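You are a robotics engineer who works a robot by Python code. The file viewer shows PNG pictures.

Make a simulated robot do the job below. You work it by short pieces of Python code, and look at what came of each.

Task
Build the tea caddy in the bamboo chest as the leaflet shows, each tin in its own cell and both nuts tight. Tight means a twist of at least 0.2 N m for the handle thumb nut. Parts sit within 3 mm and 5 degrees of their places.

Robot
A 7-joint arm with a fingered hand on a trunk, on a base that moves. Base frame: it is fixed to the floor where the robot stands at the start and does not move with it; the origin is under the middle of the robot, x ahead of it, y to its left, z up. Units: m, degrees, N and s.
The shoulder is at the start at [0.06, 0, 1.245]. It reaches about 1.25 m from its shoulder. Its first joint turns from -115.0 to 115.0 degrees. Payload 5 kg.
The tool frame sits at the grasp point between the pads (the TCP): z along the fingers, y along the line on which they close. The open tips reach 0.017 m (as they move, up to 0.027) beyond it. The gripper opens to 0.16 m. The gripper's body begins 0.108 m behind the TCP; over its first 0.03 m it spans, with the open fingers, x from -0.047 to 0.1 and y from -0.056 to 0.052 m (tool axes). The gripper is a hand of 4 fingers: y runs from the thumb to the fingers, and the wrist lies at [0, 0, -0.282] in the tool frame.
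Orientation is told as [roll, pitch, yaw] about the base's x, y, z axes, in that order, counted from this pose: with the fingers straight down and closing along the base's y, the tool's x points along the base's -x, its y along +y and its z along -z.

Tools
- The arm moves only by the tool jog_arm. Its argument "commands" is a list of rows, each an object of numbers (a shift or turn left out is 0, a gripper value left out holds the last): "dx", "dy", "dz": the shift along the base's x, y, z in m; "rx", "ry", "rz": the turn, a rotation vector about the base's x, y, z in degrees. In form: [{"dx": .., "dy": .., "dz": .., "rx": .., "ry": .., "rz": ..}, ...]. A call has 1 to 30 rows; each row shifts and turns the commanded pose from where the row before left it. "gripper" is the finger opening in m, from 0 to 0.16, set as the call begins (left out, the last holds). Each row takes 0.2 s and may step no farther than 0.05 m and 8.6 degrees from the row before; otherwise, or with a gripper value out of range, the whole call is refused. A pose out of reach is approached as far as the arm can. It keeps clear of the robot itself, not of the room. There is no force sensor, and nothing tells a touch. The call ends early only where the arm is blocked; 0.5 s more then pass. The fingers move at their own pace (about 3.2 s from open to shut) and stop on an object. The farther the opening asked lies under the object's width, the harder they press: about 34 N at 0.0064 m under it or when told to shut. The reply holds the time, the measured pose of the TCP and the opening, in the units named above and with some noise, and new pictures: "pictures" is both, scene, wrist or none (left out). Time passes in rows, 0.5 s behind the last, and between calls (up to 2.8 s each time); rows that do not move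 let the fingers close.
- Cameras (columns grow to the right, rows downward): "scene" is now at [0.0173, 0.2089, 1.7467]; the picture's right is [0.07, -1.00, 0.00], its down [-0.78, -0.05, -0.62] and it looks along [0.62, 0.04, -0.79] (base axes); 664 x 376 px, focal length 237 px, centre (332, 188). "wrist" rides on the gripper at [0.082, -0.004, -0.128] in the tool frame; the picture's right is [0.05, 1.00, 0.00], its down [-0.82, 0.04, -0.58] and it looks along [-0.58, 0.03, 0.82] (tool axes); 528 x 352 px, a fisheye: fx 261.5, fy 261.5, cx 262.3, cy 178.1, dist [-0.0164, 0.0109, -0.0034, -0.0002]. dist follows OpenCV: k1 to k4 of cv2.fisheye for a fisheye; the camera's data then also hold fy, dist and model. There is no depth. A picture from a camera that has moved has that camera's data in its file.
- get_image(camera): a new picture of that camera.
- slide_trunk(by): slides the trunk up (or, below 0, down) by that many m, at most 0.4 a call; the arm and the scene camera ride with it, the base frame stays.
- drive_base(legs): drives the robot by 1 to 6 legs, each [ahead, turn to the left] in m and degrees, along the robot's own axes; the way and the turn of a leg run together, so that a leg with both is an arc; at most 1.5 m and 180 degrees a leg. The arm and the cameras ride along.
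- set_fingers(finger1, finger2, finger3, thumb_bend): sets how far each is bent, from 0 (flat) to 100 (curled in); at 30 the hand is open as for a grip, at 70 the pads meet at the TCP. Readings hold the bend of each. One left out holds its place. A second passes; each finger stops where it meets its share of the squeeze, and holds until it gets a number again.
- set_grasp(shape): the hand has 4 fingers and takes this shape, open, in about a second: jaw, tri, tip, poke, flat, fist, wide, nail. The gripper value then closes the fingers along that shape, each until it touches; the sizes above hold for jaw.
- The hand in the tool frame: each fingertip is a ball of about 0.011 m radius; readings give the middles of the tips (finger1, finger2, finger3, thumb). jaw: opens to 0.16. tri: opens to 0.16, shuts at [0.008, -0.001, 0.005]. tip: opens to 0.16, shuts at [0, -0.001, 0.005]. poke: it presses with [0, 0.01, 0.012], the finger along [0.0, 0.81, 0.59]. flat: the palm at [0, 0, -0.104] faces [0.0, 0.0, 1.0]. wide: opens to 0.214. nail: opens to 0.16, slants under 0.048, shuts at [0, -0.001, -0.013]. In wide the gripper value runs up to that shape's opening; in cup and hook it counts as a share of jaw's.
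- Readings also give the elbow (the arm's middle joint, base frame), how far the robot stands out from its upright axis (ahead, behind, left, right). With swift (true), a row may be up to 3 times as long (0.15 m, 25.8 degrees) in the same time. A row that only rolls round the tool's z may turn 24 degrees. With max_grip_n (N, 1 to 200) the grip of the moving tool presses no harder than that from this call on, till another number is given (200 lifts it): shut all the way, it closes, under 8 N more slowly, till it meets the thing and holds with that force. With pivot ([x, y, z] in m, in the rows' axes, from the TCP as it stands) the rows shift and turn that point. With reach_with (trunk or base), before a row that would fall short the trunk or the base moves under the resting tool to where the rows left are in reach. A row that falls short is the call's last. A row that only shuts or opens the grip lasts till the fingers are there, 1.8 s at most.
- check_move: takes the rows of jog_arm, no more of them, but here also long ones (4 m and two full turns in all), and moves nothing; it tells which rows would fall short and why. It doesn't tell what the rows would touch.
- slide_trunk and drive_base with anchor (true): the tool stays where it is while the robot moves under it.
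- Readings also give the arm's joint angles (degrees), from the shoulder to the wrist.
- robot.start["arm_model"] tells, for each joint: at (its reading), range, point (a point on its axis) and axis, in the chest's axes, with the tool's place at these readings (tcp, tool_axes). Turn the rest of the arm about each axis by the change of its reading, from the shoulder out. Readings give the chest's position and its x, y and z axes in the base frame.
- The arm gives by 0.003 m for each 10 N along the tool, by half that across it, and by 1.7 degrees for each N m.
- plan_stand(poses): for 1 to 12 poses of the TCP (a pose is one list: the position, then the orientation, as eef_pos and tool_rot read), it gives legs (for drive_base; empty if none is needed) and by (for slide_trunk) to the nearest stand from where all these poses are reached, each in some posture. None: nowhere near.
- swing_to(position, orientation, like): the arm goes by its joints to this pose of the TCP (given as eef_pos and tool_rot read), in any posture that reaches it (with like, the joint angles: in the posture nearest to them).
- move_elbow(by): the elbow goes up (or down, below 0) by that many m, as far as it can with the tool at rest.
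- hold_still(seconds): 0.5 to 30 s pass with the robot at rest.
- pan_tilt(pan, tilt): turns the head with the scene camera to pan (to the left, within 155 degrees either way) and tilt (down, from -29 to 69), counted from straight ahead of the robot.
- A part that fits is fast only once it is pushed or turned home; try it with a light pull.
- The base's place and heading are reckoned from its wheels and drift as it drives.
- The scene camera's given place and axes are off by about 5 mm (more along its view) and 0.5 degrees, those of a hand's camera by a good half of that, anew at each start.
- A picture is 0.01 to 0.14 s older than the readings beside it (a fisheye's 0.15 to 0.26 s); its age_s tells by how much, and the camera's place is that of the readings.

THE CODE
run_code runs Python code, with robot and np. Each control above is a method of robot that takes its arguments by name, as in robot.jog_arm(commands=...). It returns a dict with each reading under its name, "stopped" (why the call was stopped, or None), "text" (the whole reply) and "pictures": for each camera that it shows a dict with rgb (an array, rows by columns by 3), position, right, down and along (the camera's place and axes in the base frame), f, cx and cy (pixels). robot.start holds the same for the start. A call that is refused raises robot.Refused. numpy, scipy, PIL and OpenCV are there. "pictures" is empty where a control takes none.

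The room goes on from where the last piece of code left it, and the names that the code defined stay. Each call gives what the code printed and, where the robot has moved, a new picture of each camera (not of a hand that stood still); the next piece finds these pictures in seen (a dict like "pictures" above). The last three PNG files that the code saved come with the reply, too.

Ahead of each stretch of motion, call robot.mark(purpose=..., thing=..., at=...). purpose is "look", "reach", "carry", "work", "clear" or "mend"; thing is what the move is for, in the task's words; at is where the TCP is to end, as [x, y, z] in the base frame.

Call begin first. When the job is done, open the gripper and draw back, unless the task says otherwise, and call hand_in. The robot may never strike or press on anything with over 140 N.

Request:
begin()

```text
The code runs in /workdir/runs/start0.
time: 0.0
eef_pos: [0.3399, 0.5406, 1.2335]
tool_rot: [0.0, 0.0, 0.0]
width: 0.1602
shape: jaw
bend: [30.0, 30.0, 30.0, 30.0]
fingertips: [[0.0306, 0.0901, 0.007], [-0.0004, 0.0905, 0.0068], [-0.0297, 0.0899, 0.0076], [-0.0002, -0.0918, 0.0042]]
joint angles: [-32.3, 20.5, 37.9, 102.9, -14.1, 61.4, -14.8]
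elbow: [0.222, 0.1297, 1.7021]
trunk travel left (down, up): [-0.6, 0.39]
robot x, y, heading: [0.0024, -0.0001, -0.3]
stands out: [0.394, 0.31, 0.644, 0.35]
chest position: [-0.0005, 0.0003, 1.2452]
chest axes: [[1.0, 0.0, 0.0], [0.0, 1.0, -0.0003], [0.0, 0.0003, 1.0]]
head pan, tilt: [3.8, 51.9]
at 0 s; pictures: scene, wrist
```

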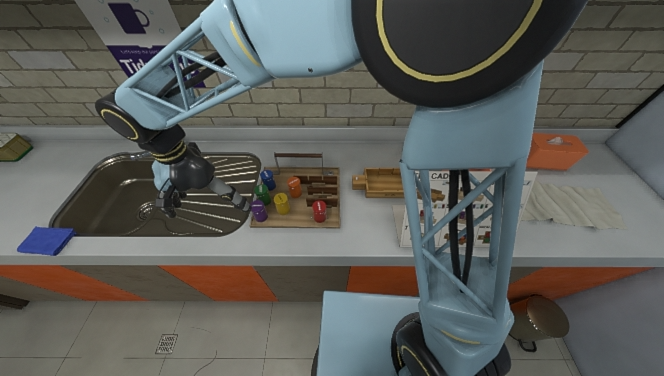

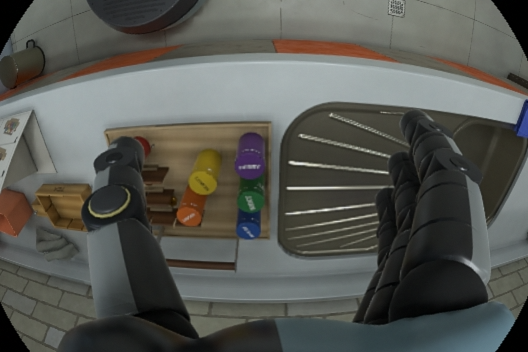

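```python
import numpy as np, cv2, json
from PIL import Image
print(robot.start.keys())
for k,v in robot.start.items():
    if k!='pictures': print(k, ':', v if k!='text' else '')
for c,p in robot.start['pictures'].items():
    print(c, {k:(v if k!='rgb' else v.shape) for k,v in p.items()})
def up(img,box,s,name):
    x0,y0,x1,y1=box
    im=Image.fromarray(np.asarray(img)[y0:y1,x0:x1].astype(np.uint8)).resize((int((x1-x0)*s),int((y1-y0)*s)),Image.LANCZOS)
    im.save(name)
S0=robot.start['pictures']['scene'];W0=robot.start['pictures']['wrist']
up(S0['rgb'],(230,120,560,270),4,'a.png')
up(W0['rgb'],(0,80,300,300),4,'b.png')
```

```text
dict_keys(['stopped', 'text', 'time', 'eef_pos', 'tool_rot', 'width', 'shape', 'bend', 'fingertips', 'joint angles', 'elbow', 'trunk travel left (down, up)', 'robot x, y, heading', 'stands out', 'chest position', 'chest axes', 'head pan, tilt', 'pictures', 'arm_model'])
stopped : None
text : 
time : 0.0
eef_pos : [0.3399, 0.5406, 1.2335]
tool_rot : [0.0, 0.0, 0.0]
width : 0.1602
shape : jaw
bend : [30.0, 30.0, 30.0, 30.0]
fingertips : [[0.0306, 0.0901, 0.007], [-0.0004, 0.0905, 0.0068], [-0.0297, 0.0899, 0.0076], [-0.0002, -0.0918, 0.0042]]
joint angles : [-32.3, 20.5, 37.9, 102.9, -14.1, 61.4, -14.8]
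elbow : [0.222, 0.1297, 1.7021]
trunk travel left (down, up) : [-0.6, 0.39]
robot x, y, heading : [0.0024, -0.0001, -0.3]
stands out : [0.394, 0.31, 0.644, 0.35]
chest position : [-0.0005, 0.0003, 1.2452]
chest axes : [[1.0, 0.0, 0.0], [0.0, 1.0, -0.0003], [0.0, 0.0003, 1.0]]
head pan, tilt : [3.8, 51.9]
arm_model : {'at': [-32.31, 20.5, 37.85, 102.87, -14.13, 61.43, -14.8], 'range': [[-112.0, 112.0], [-18.0, 155.0], [-147.0, 147.0], [2.0, 147.0], [-164.0, 164.0], [-115.0, 115.0], [-172.0, 172.0]], 'point': [[0.06, -0.0003, -0.0999], [0.06, -0.0003, 0.0001], [0.1043, 0.0277, 0.1404], [0.2205, 0.1325, 0.4558], [0.2688, 0.2744, 0.4221], [0.339, 0.5405, 0.2723], [0.3389, 0.5406, 0.2023]], 'axis': [[0.0, 0.0003, -1.0], [-0.5345, 0.8452, 0.0002], [0.2959, 0.1869, 0.9368], [-0.9078, 0.3601, 0.2149], [0.2238, 0.8494, -0.478], [-0.9669, 0.255, 0.0004], [-0.0003, 0.0004, -1.0]], 'slides': [False, False, False, False, False, False, False], 'tcp': [0.3389, 0.5406, -0.0094], 'tool_axes': [[-1.0, -0.0004, 0.0003], [-0.0004, 1.0, 0.0004], [-0.0003, 0.0004, -1.0]]}
scene {'position': array([0.0173, 0.2089, 1.7467]), 'right': array([ 6.710e-02, -9.977e-01,  2.000e-04]), 'down': array([-0.7847, -0.0529, -0.6177]), 'along': array([ 0.6163,  0.0412, -0.7865]), 'f': 237.3, 'cx': 332.0, 'cy': 188.0, 'age_s': 0.109, 'rgb': (376, 664, 3)}
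wrist {'position': array([0.2568, 0.5356, 1.3637]), 'right': array([-0.0515,  0.9986, -0.0014]), 'down': array([0.8153, 0.0429, 0.5774]), 'along': array([ 0.5768,  0.0286, -0.8164]), 'f': 261.5, 'cx': 262.3, 'cy': 178.1, 'fy': 261.5, 'dist': array([-0.0164,  0.0109, -0.0034, -0.0002]), 'model': 'fisheye', 'age_s': 0.234, 'rgb': (352, 528, 3)}
at 0 s; pictures: a.png, b.png
```

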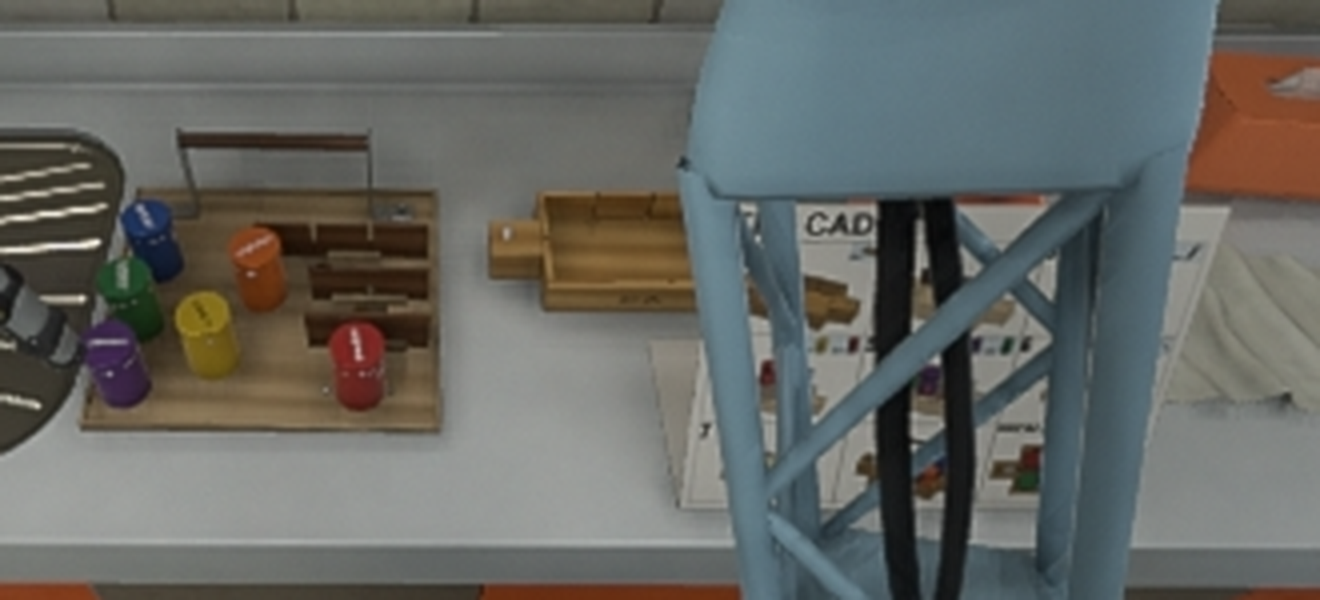

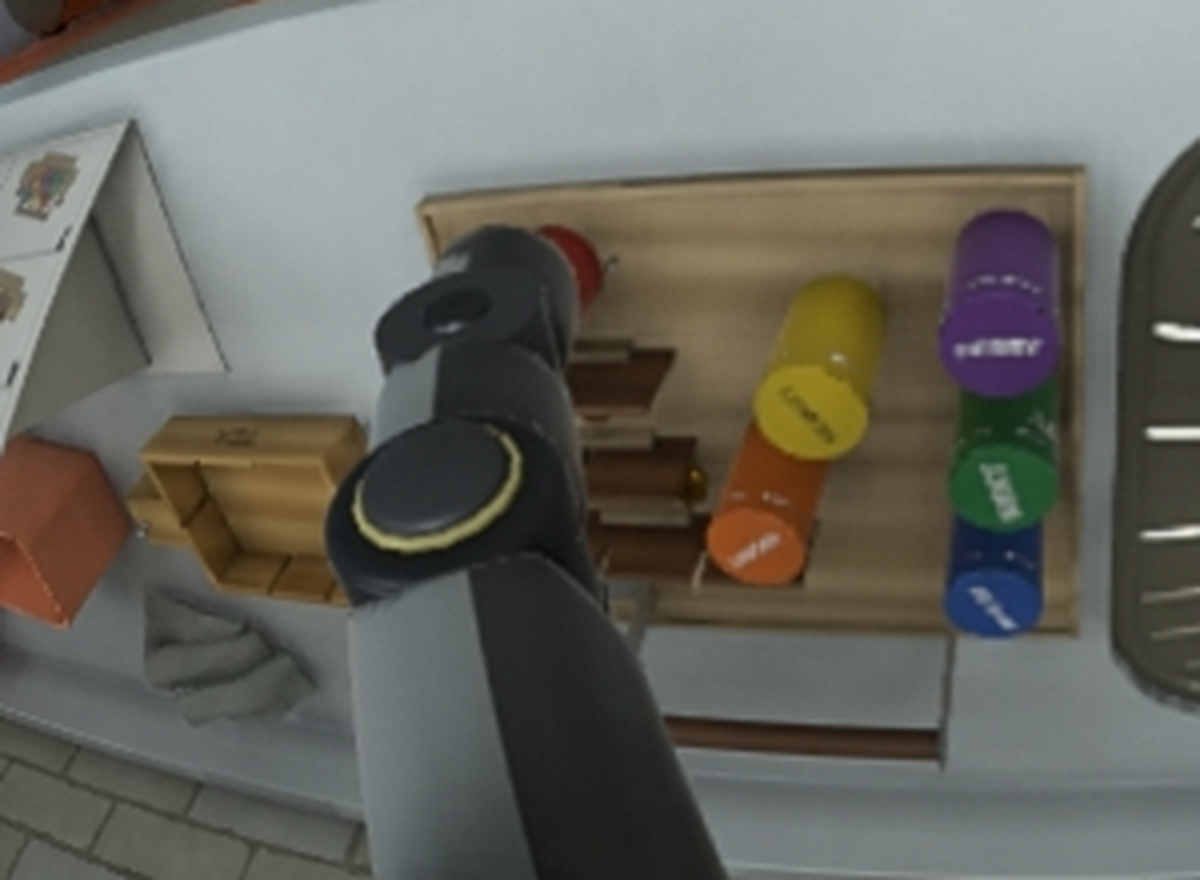

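```python
from scipy.spatial.transform import Rotation as Rot
def ray(P,u,v):
    x=(u-P['cx'])/P['f']; y=(v-P['cy'])/P.get('fy',P['f'])
    if P.get('model')=='fisheye':
        td=np.hypot(x,y); k=P['dist']; t=td
        for _ in range(20):
            t=td/(1+k[0]*t**2+k[1]*t**4+k[2]*t**6+k[3]*t**8)
        s=np.sin(t)/max(td,1e-9); d=np.array([x*s,y*s,np.cos(t)])
    else: d=np.array([x,y,1.])
    w=d[0]*np.array(P['right'])+d[1]*np.array(P['down'])+d[2]*np.array(P['along'])
    return np.array(P['position'],float),w/np.linalg.norm(w)
def proj(P,X):
    X=np.atleast_2d(np.asarray(X,float))-np.array(P['position'])
    x=X@np.array(P['right']);y=X@np.array(P['down']);z=X@np.array(P['along'])
    if P.get('model')=='fisheye':
        r=np.hypot(x,y);t=np.arctan2(r,z);k=P['dist']
        td=t*(1+k[0]*t**2+k[1]*t**4+k[2]*t**6+k[3]*t**8)
        s=td/np.maximum(r,1e-9)
        o=np.stack([P['cx']+P['f']*x*s,P['cy']+P['fy']*y*s],1)
    else: o=np.stack([P['cx']+P['f']*x/z,P['cy']+P['f']*y/z],1)
    return o if len(o)>1 else o[0]
def onz(P,u,v,z):
    o,d=ray(P,u,v); return o+d*(z-o[2])/d[2]
def tri(*obs):
    A=np.zeros((3,3));b=np.zeros(3);R=[]
    for P,u,v in obs:
        o,d=ray(P,u,v);M=np.eye(3)-np.outer(d,d);A+=M;b+=M@o;R.append((o,M))
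    X=np.linalg.solve(A,b)
    return X,[round(float(np.linalg.norm(M@(X-o))),4) for o,M in R]
np.set_printoptions(precision=4,suppress=True,linewidth=160)
def zs(x,y): return (S0,230+x/4-.5,120+y/4-.5)
def zw(x,y): return (W0,0+x/4-.5,80+y/4-.5)
for n,a,b in [('trayFL',(82,426),(1085,168)),('trayFR',(440,426),(420,203)),('purple',(108,345),(1000,345)),('yellow',(203,315),(812,410)),('green',(123,278),(1003,486)),('blue',(146,218),(993,603)),('orange',(255,245),(758,545)),('handleL',(180,141),(945,745)),('leafBL',(680,507),(133,120)),('leafback',(650,342),(228,372)),('chestFL top',(543,288),(327,460))]:
    print(n,*tri(zs(*a),zw(*b)))
```

```text
trayFL [0.4444 0.5585 0.9279] [0.0047, 0.0047]
trayFR [0.4704 0.2106 0.9207] [0.0058, 0.0058]
purple [0.4937 0.5259 1.0006] [0.0035, 0.0035]
yellow [0.5336 0.4435 0.9994] [0.0045, 0.0045]
green [0.5702 0.5298 1.0025] [0.0049, 0.0049]
blue [0.6536 0.527  0.9979] [0.0052, 0.0052]
orange [0.6234 0.4074 0.9975] [0.0063, 0.0063]
handleL [0.7397 0.5033 1.0278] [0.0052, 0.0052]
leafBL [ 0.4074 -0.0179  0.9101] [0.0043, 0.0043]
leafback [ 0.5946 -0.0075  0.9081] [0.0043, 0.0043]
chestFL top [0.6209 0.1103 0.958 ] [0.0042, 0.0042]
at 0 s; pictures: none, as the robot has not moved
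```

```python
print(onz(*zs(680,507),0.91), onz(*zs(650,342),0.91), onz(*zs(1140,507),0.91))
for z in (1.05,1.1,1.15,1.2): print(z,onz(*zs(1230,208),z), onz(*zs(700,205),z))
up(W0['rgb'],(0,90,110,250),7,'b.png')
up(S0['rgb'],(380,150,560,260),7,'a.png')
print(robot.check_move(commands=[dict(dx=0.08,dy=-0.7,dz=0.0)])['text'])
```

```text
[ 0.4122 -0.0191  0.91  ] [ 0.5985 -0.0075  0.91  ] [ 0.4413 -0.4504  0.91  ]
1.05 [ 0.7004 -0.5568  1.05  ] [ 0.6692 -0.0352  1.05  ]
1.1 [ 0.6513 -0.5019  1.1   ] [ 0.6224 -0.0176  1.1   ]
1.15 [ 0.6023 -0.4469  1.15  ] [ 0.5756 -0.0001  1.15  ]
1.2 [ 0.5533 -0.392   1.2   ] [0.5288 0.0174 1.2   ]
every row is in reach
fingertips at the last pose, as now bent (base frame): [[0.389, -0.069, 1.228], [0.419, -0.069, 1.228], [0.449, -0.069, 1.228], [0.419, -0.251, 1.231]]
at 0 s; pictures: scene, wrist, b.png, a.png
```

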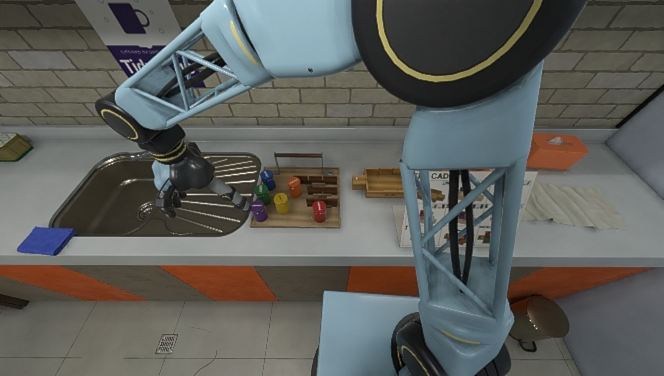

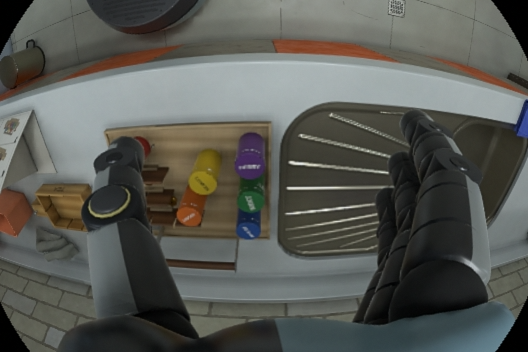

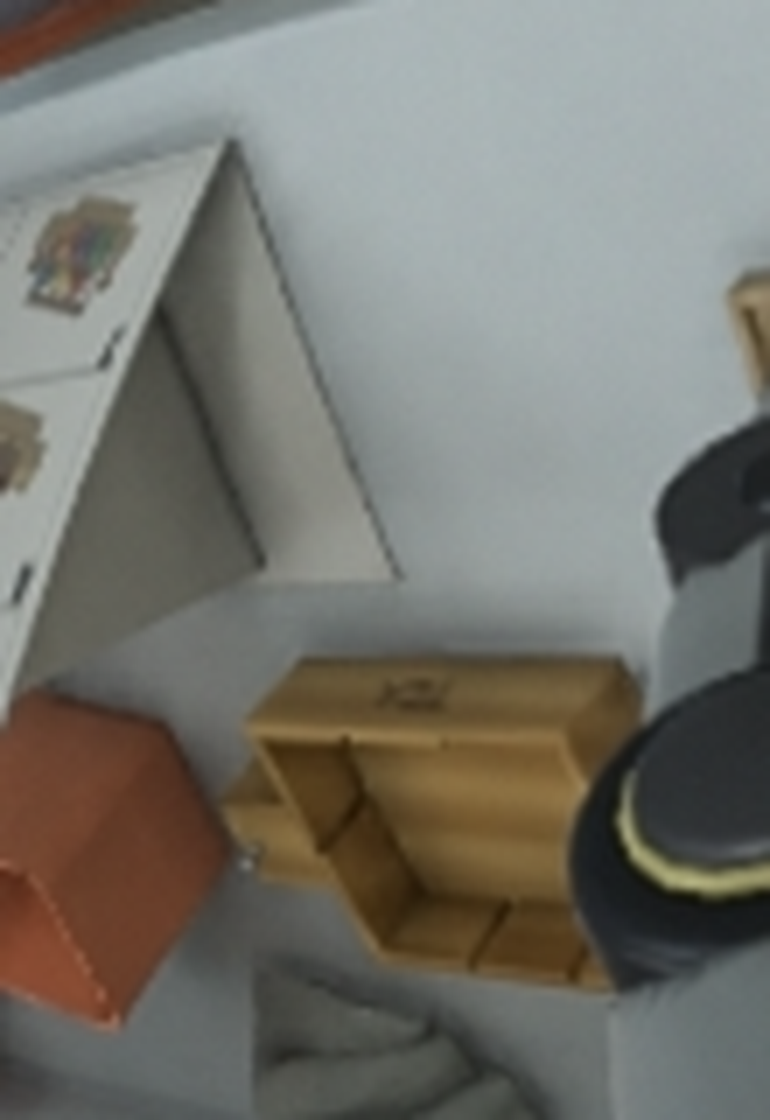

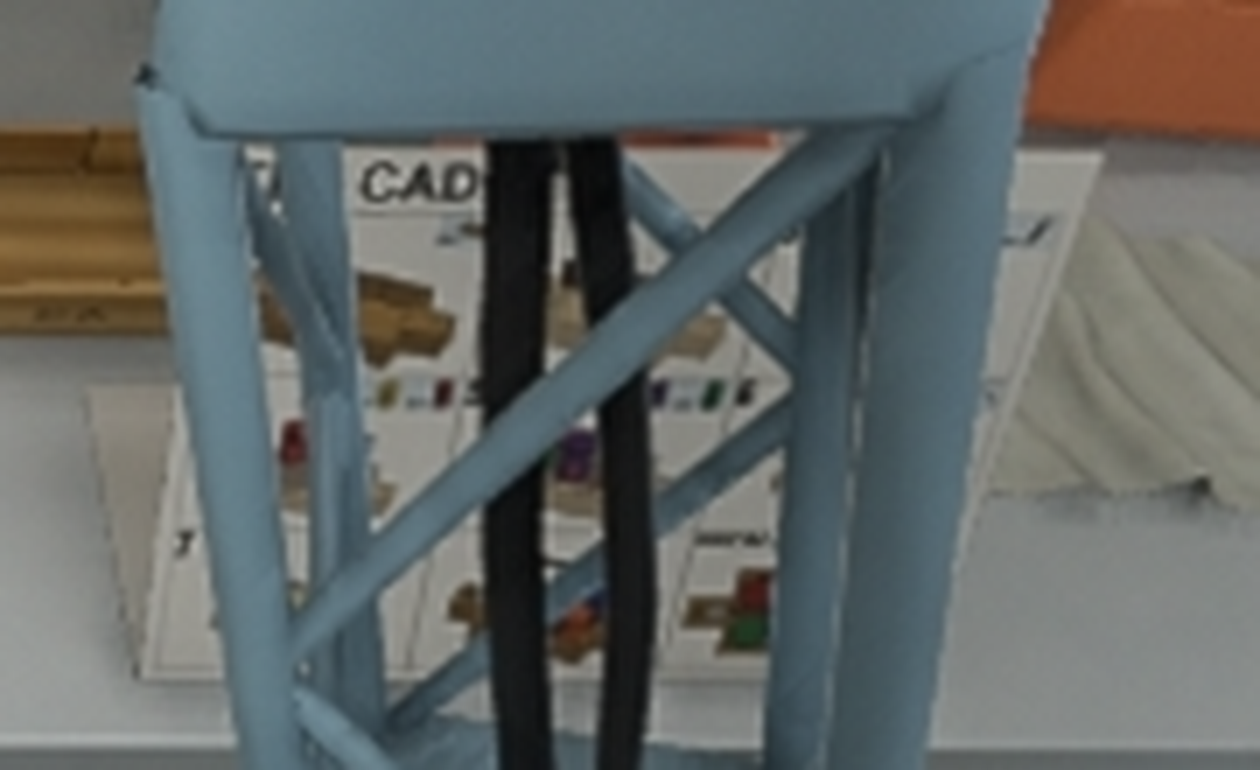

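```python
R0=np.diag([-1.,1,-1])
def RPY(r,p,y): return Rot.from_euler('xyz',[r,p,y],degrees=True).as_matrix()@R0
def toRPY(R): return Rot.from_matrix(R@R0.T).as_euler('xyz',degrees=True)
CMD={'p':np.array([0.3395,0.5406,1.2340]),'R':RPY(0,0,0)}
LAST={'r':robot.start}
PICS={}
def path_rows(wps,v=0.04,w=7.0,p0=None,Rs=None,ease=True):
    # wps: list of (pos,R); rows along the polyline, eased at both ends
    p=CMD['p'].copy() if p0 is None else np.array(p0,float); R=CMD['R'].copy() if Rs is None else Rs
    P=[p];RR=[R];L=[0.]
    for q,Q in wps:
        q=np.array(q,float); Q=RR[-1] if Q is None else Q
        a=np.degrees(Rot.from_matrix(Q@RR[-1].T).magnitude())
        l=max(np.linalg.norm(q-P[-1])/v,a/w,1e-6)
        P.append(q);RR.append(Q);L.append(L[-1]+l)
    T=L[-1]
    if ease and T>2.5:
        n=int(np.ceil(T+1)); wt=np.ones(n); wt[0]=wt[-1]=0.5
    else:
        n=max(1,int(np.ceil(T-1e-6))); wt=np.ones(n)
    ss=np.cumsum(wt)/wt.sum()*T
    rows=[];pp=p;Rp=R
    for s in ss:
        i=min(max(np.searchsorted(L,s-1e-9),1),len(L)-1); f=(s-L[i-1])/(L[i]-L[i-1])
        q=P[i-1]+f*(P[i]-P[i-1]); Q=Rot.from_rotvec(f*Rot.from_matrix(RR[i]@RR[i-1].T).as_rotvec()).as_matrix()@RR[i-1]
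        d=q-pp; rv=np.degrees(Rot.from_matrix(Q@Rp.T).as_rotvec())
        rows.append(dict(dx=float(d[0]),dy=float(d[1]),dz=float(d[2]),rx=float(rv[0]),ry=float(rv[1]),rz=float(rv[2])))
        pp=q;Rp=Q
    return rows,P[-1],RR[-1]
def show(r):
    LAST['r']=r
    print('t',r['time'],'pos',r['eef_pos'],'rot',r['tool_rot'],'w',r['width'],'| err mm',np.round((np.array(r['eef_pos'])-CMD['p'])*1000,1),'| q',r['joint angles'],'| stopped',r['stopped'])
def go(wps,v=0.04,w=7.0,ease=True,pad=0,**kw):
    rows,p,R=path_rows(wps,v,w,ease=ease)
    rows+= [dict(dx=0.0)]*pad
    for i in range(0,len(rows),30):
        r=robot.jog_arm(commands=rows[i:i+30],**kw)
        if r['stopped']:
            print(r['text']); CMD['p']=np.array(r['eef_pos']);CMD['R']=RPY(*r['tool_rot']); show(r); return r
    CMD['p']=p;CMD['R']=R
    show(r); return r
def chk(wps,v=0.04,w=7.0,**k):
    rows,p,R=path_rows(wps,v*2,w*2,**k)
    r=robot.check_move(commands=rows[:30]); print(len(rows),r['text'])
def snap(name,cam='wrist'):
    r=robot.get_image(camera=cam); P=r['pictures'][cam]; PICS[name]=P; return P
chk([((0.40,0.30,1.17),RPY(0,8,0)),((0.40,-0.13,1.13),RPY(0,-14,0)),((0.41,-0.32,1.13),RPY(0,-14,0))])
r=robot.get_image(camera='wrist'); print(r.keys()); print(r['text'])
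```

```text
12 would fall short: row 8, 9, 10 (row 8: joint 4 at its end (1 is at the shoulder); short by 0.06 m and 3.0 degrees; another posture of the arm reaches the last pose; with reach_with the robot looks for a place from which the rows are in reach)
fingertips at the last pose, as now bent (base frame): [[0.382, -0.23, 1.117], [0.411, -0.23, 1.125], [0.44, -0.23, 1.132], [0.411, -0.412, 1.127]]
dict_keys(['stopped', 'text', 'taken', 'pictures'])
taken
at 0 s; pictures: scene, wrist
```

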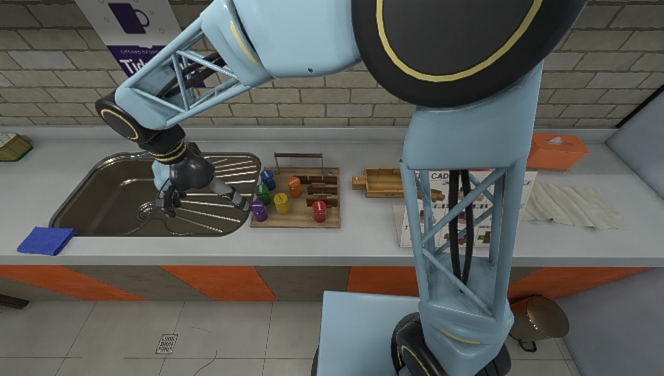

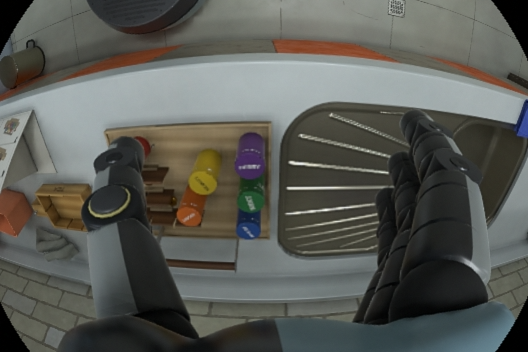

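```python
for pit,x,z in [(-6,0.42,1.13),(-4,0.42,1.14),(0,0.41,1.15)]:
    chk([((0.47,0.30,1.15),RPY(0,8,0)),((0.46,0.0,1.17),RPY(0,0,0)),((x,-0.14,z),RPY(0,pit,0)),((x,-0.32,z),RPY(0,pit,0))])
```

```text
13 every row is in reach
fingertips at the last pose, as now bent (base frame): [[0.39, -0.23, 1.121], [0.42, -0.23, 1.124], [0.45, -0.23, 1.128], [0.42, -0.412, 1.127]]
13 every row is in reach
fingertips at the last pose, as now bent (base frame): [[0.39, -0.23, 1.132], [0.42, -0.23, 1.134], [0.45, -0.23, 1.137], [0.42, -0.412, 1.137]]
13 every row is in reach
fingertips at the last pose, as now bent (base frame): [[0.379, -0.229, 1.144], [0.409, -0.229, 1.144], [0.439, -0.229, 1.144], [0.409, -0.411, 1.147]]
at 0 s; pictures: scene, wrist
```

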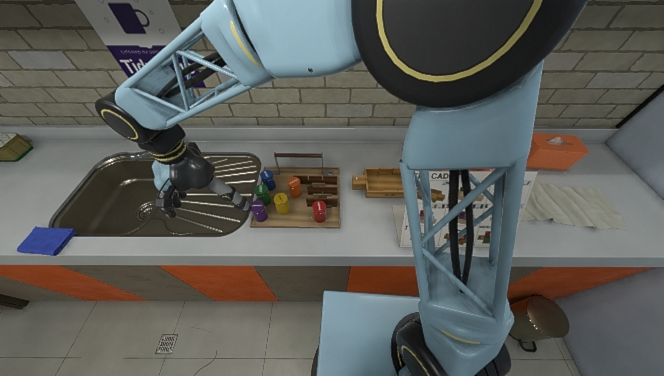

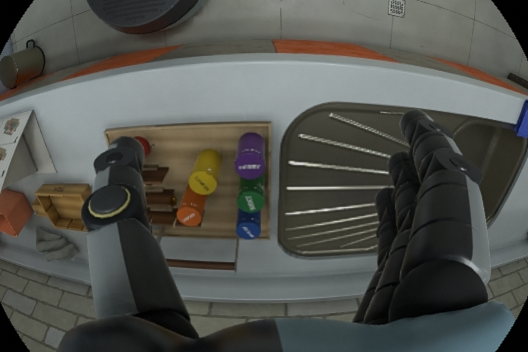

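```python
PICS['S0']=S0;PICS['W0']=W0
robot.mark(purpose='look',thing='leaflet',at=[0.42,-0.14,1.13])
go([((0.50,0.31,1.13),RPY(0,6,0))],v=0.045)
snap('tray1')
go([((0.48,0.03,1.13),RPY(0,0,0))],v=0.045)
snap('chest1')
def save(name,P,box=None,s=2.5,rot=True):
    im=np.asarray(P['rgb']).astype(np.uint8)
    if box is None: box=(0,0,im.shape[1],im.shape[0])
    x0,y0,x1,y1=box
    I=Image.fromarray(im[y0:y1,x0:x1]).resize((int((x1-x0)*s),int((y1-y0)*s)),Image.BICUBIC)
    if rot: I=I.rotate(180)
    I.save(name)
save('a.png',PICS['tray1']);save('b.png',PICS['chest1'])
```

```text
t 2.0 pos [0.4997, 0.3109, 1.1315] rot [0.0, 6.0, 0.0] w 0.1602 | err mm [-0.3  0.9  1.5] | q [-6.6, 21.7, 32.2, 115.4, -9.8, 51.3, -46.2] | stopped None
t 4.1 pos [0.4787, 0.0288, 1.1302] rot [0.1, 0.0, 0.2] w 0.1602 | err mm [-1.3 -1.2  0.2] | q [19.2, 6.0, 24.3, 134.5, -3.7, 40.0, -82.3] | stopped None
at 4 s; pictures: scene, wrist, a.png, b.png
```

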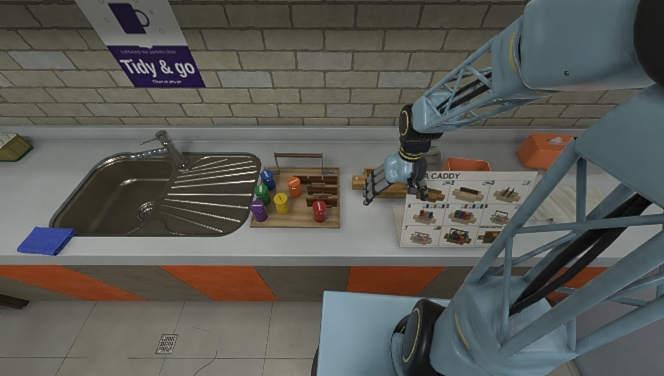

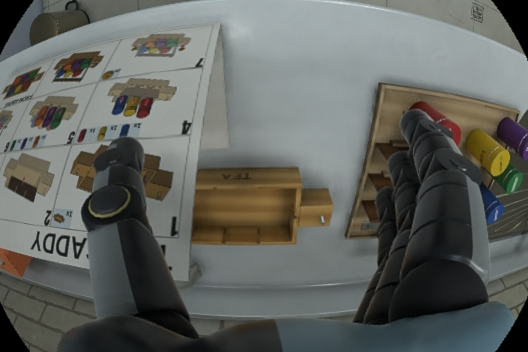

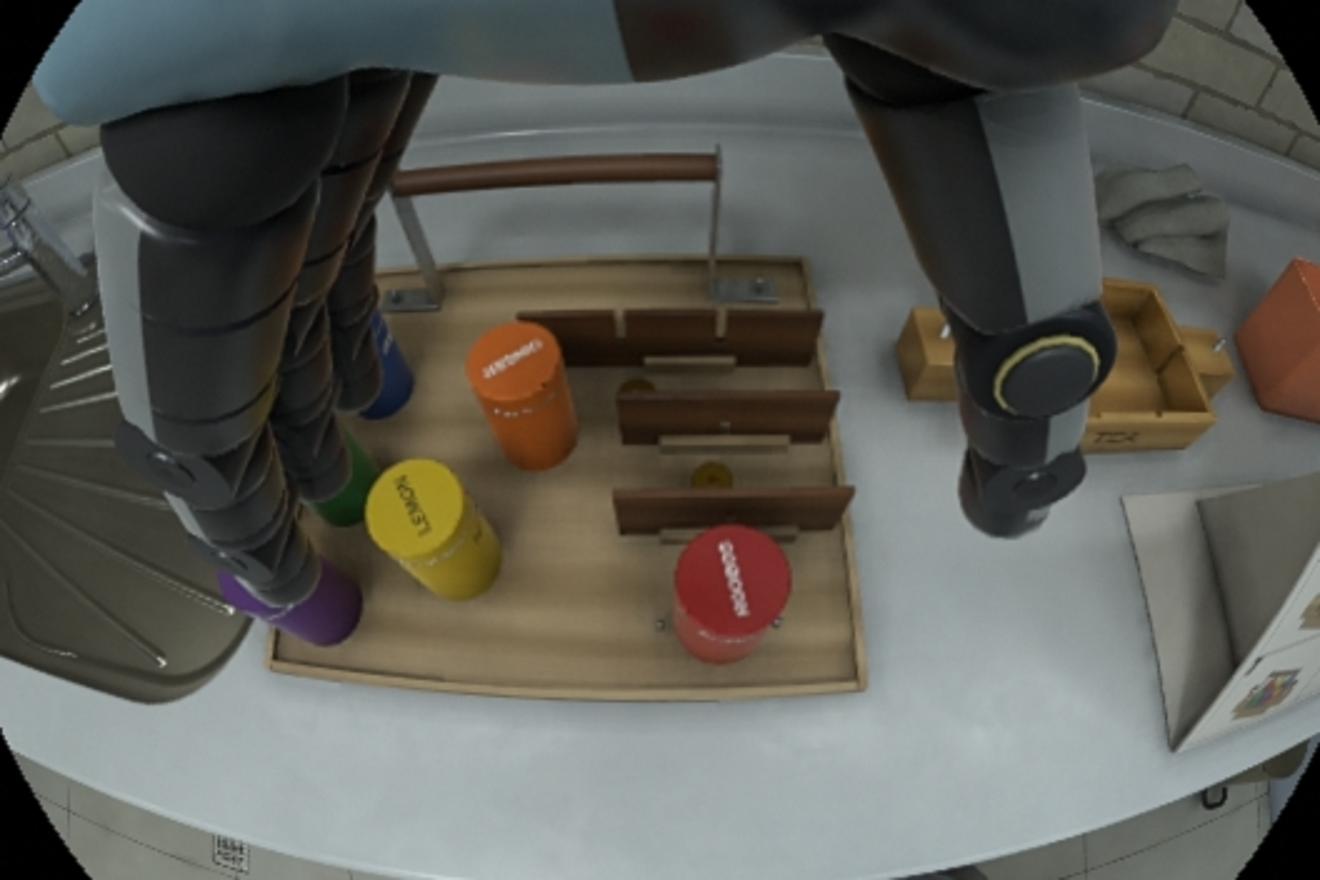

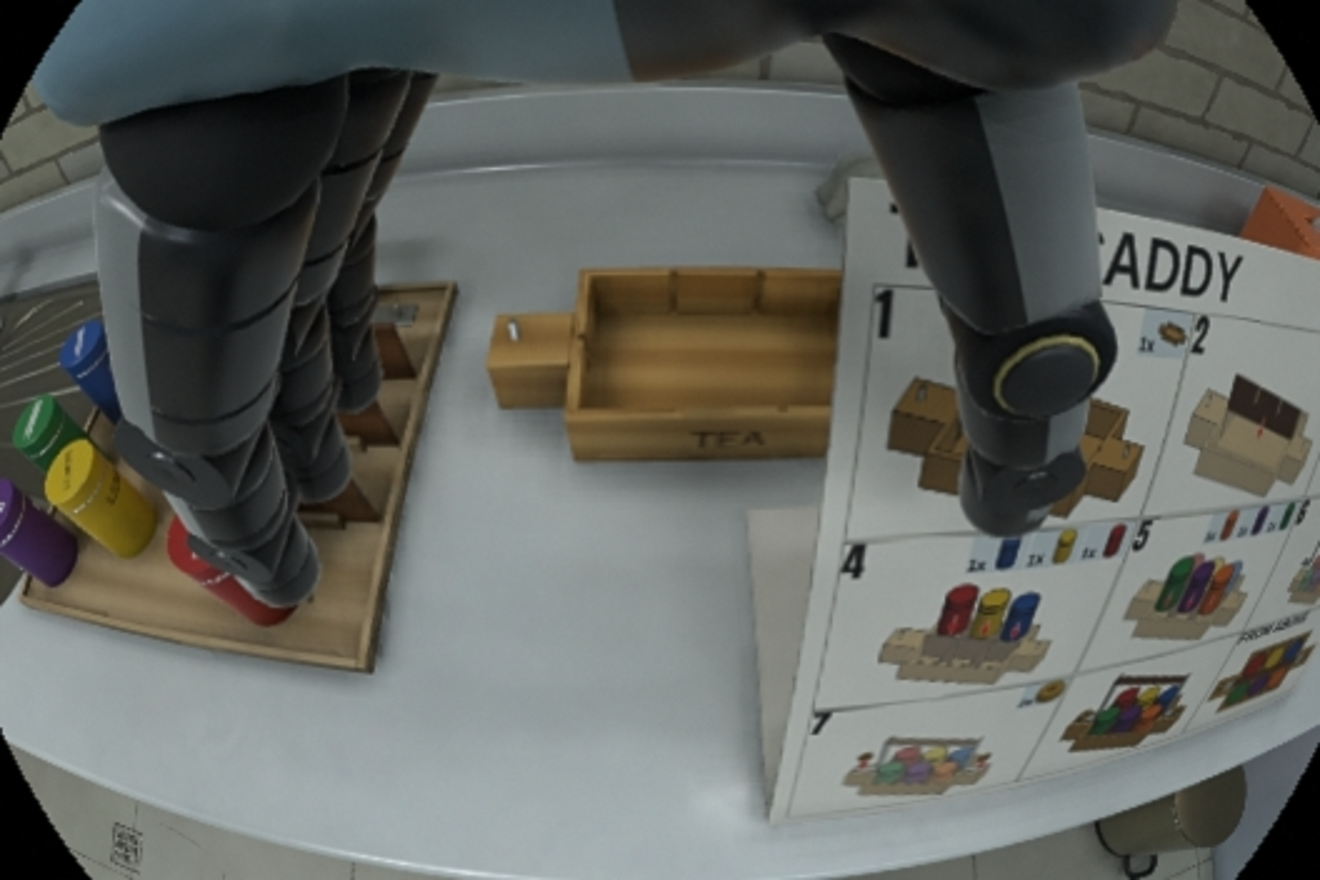

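```python
def zr(name,x,y,s=2.5,box=(0,0,528,352)):
    return (PICS[name],box[2]-x/s-.5,box[3]-y/s-.5)
print('leaf TL',onz(*zr('chest1',850,178),1.15),onz(*zr('chest1',850,178),1.17),'BL',onz(*zr('chest1',773,822),0.91))
robot.mark(purpose='look',thing='leaflet',at=[0.43,-0.30,1.12])
go([((0.425,-0.14,1.12),RPY(0,-4,0))],v=0.045)
snap('leaf1')
go([((0.44,-0.30,1.11),RPY(0,-6,0))],v=0.045)
snap('leaf2')
save('a.png',PICS['leaf1'],s=3);save('b.png',PICS['leaf2'],s=3)
```

```text
leaf TL [ 0.5765 -0.0256  1.15  ] [ 0.5436 -0.0164  1.17  ] BL [ 0.4051 -0.0305  0.91  ]
t 5.4 pos [0.4239, -0.1407, 1.1213] rot [0.4, -3.9, 0.2] w 0.1602 | err mm [-1.1 -0.7  1.3] | q [34.3, 1.8, 12.0, 140.9, 2.7, 33.9, -114.7] | stopped None
t 6.9 pos [0.4398, -0.2998, 1.1108] rot [0.3, -6.0, 0.2] w 0.1602 | err mm [-0.2  0.2  0.8] | q [45.5, 11.6, 5.1, 130.0, 5.6, 34.2, -135.3] | stopped None
at 7 s; pictures: scene, wrist, a.png, b.png
```

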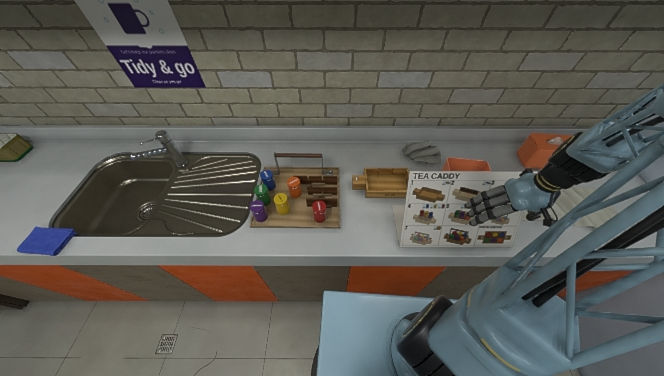

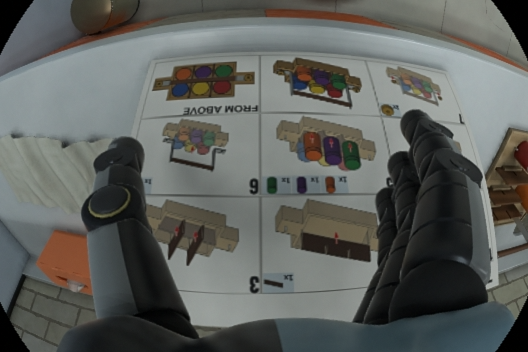

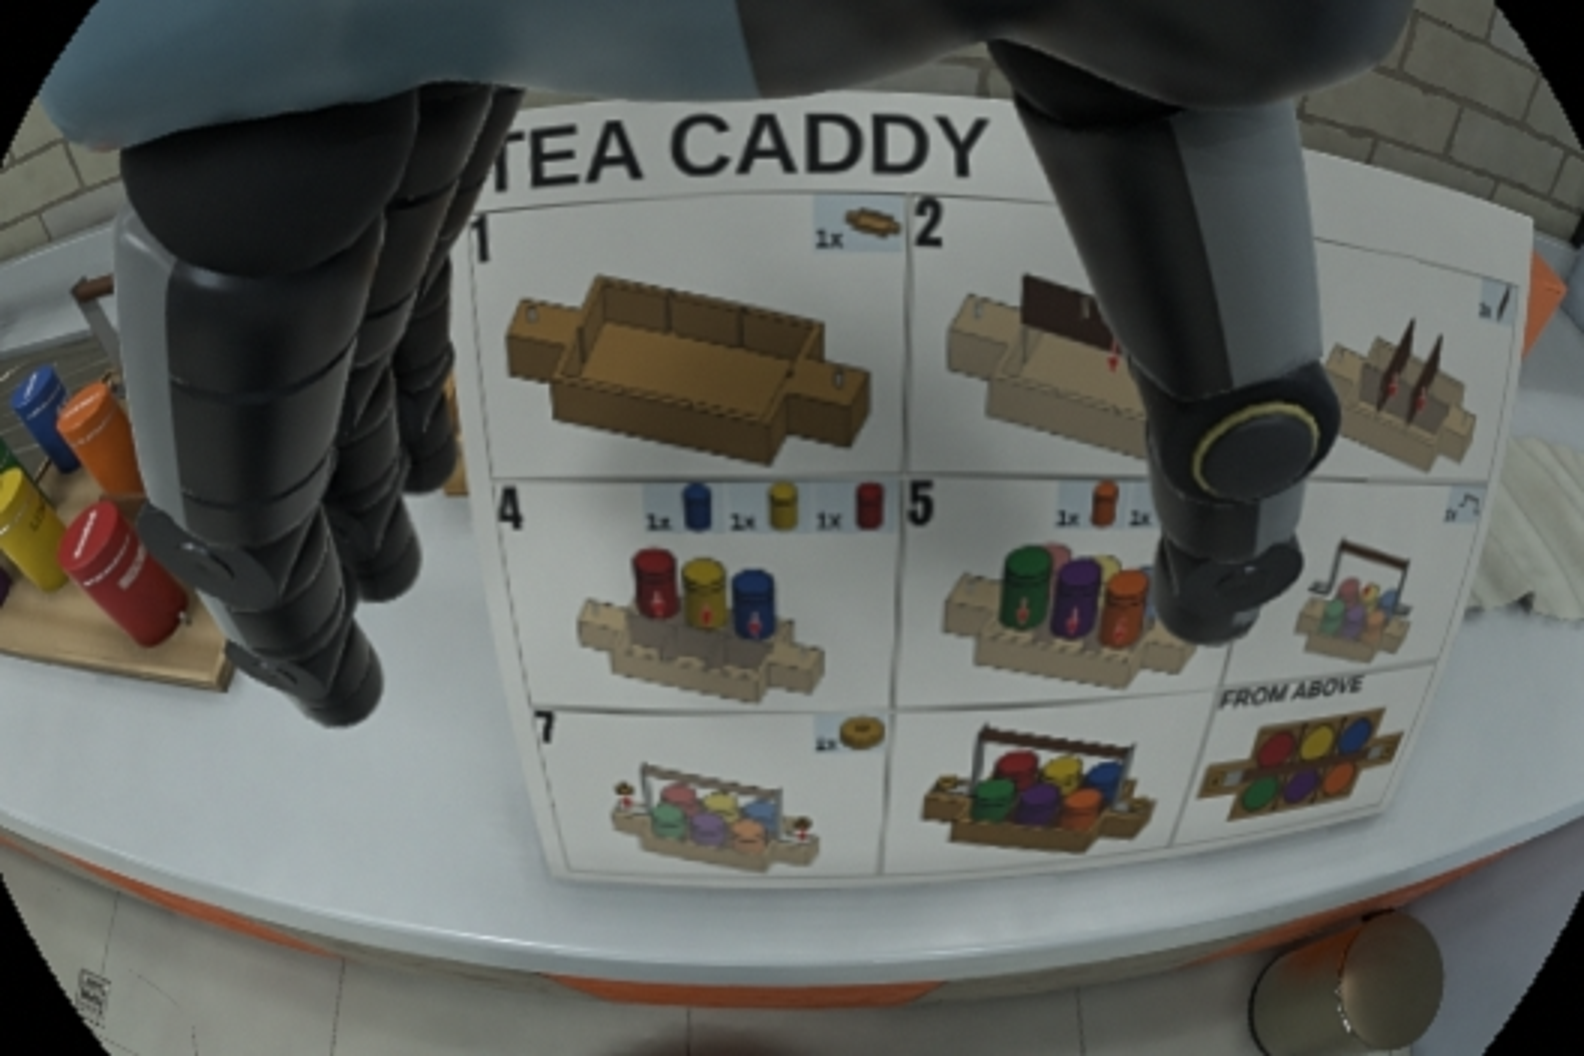

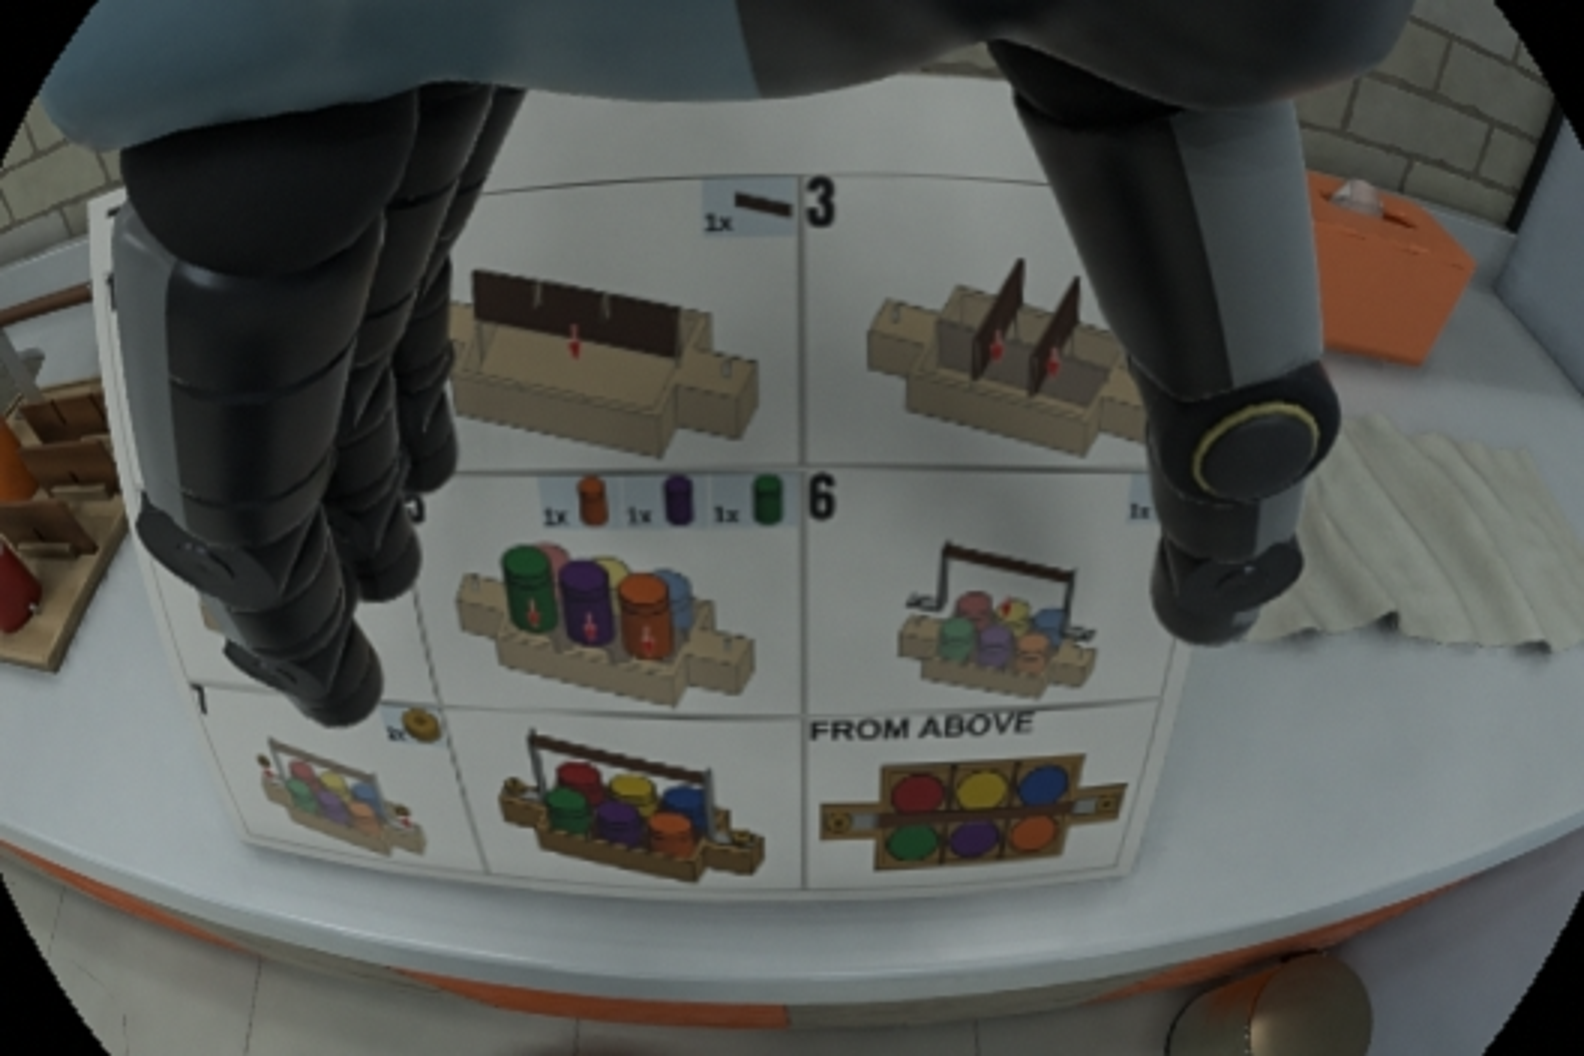

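```python
save('a.png',PICS['leaf1'],box=(215,50,375,290),s=5.5)
save('b.png',PICS['leaf2'],box=(135,45,390,290),s=5.5)
save('c.png',PICS['tray1'],box=(170,70,390,305),s=6)
```

```text
at 7 s; pictures: a.png, b.png, c.png
```

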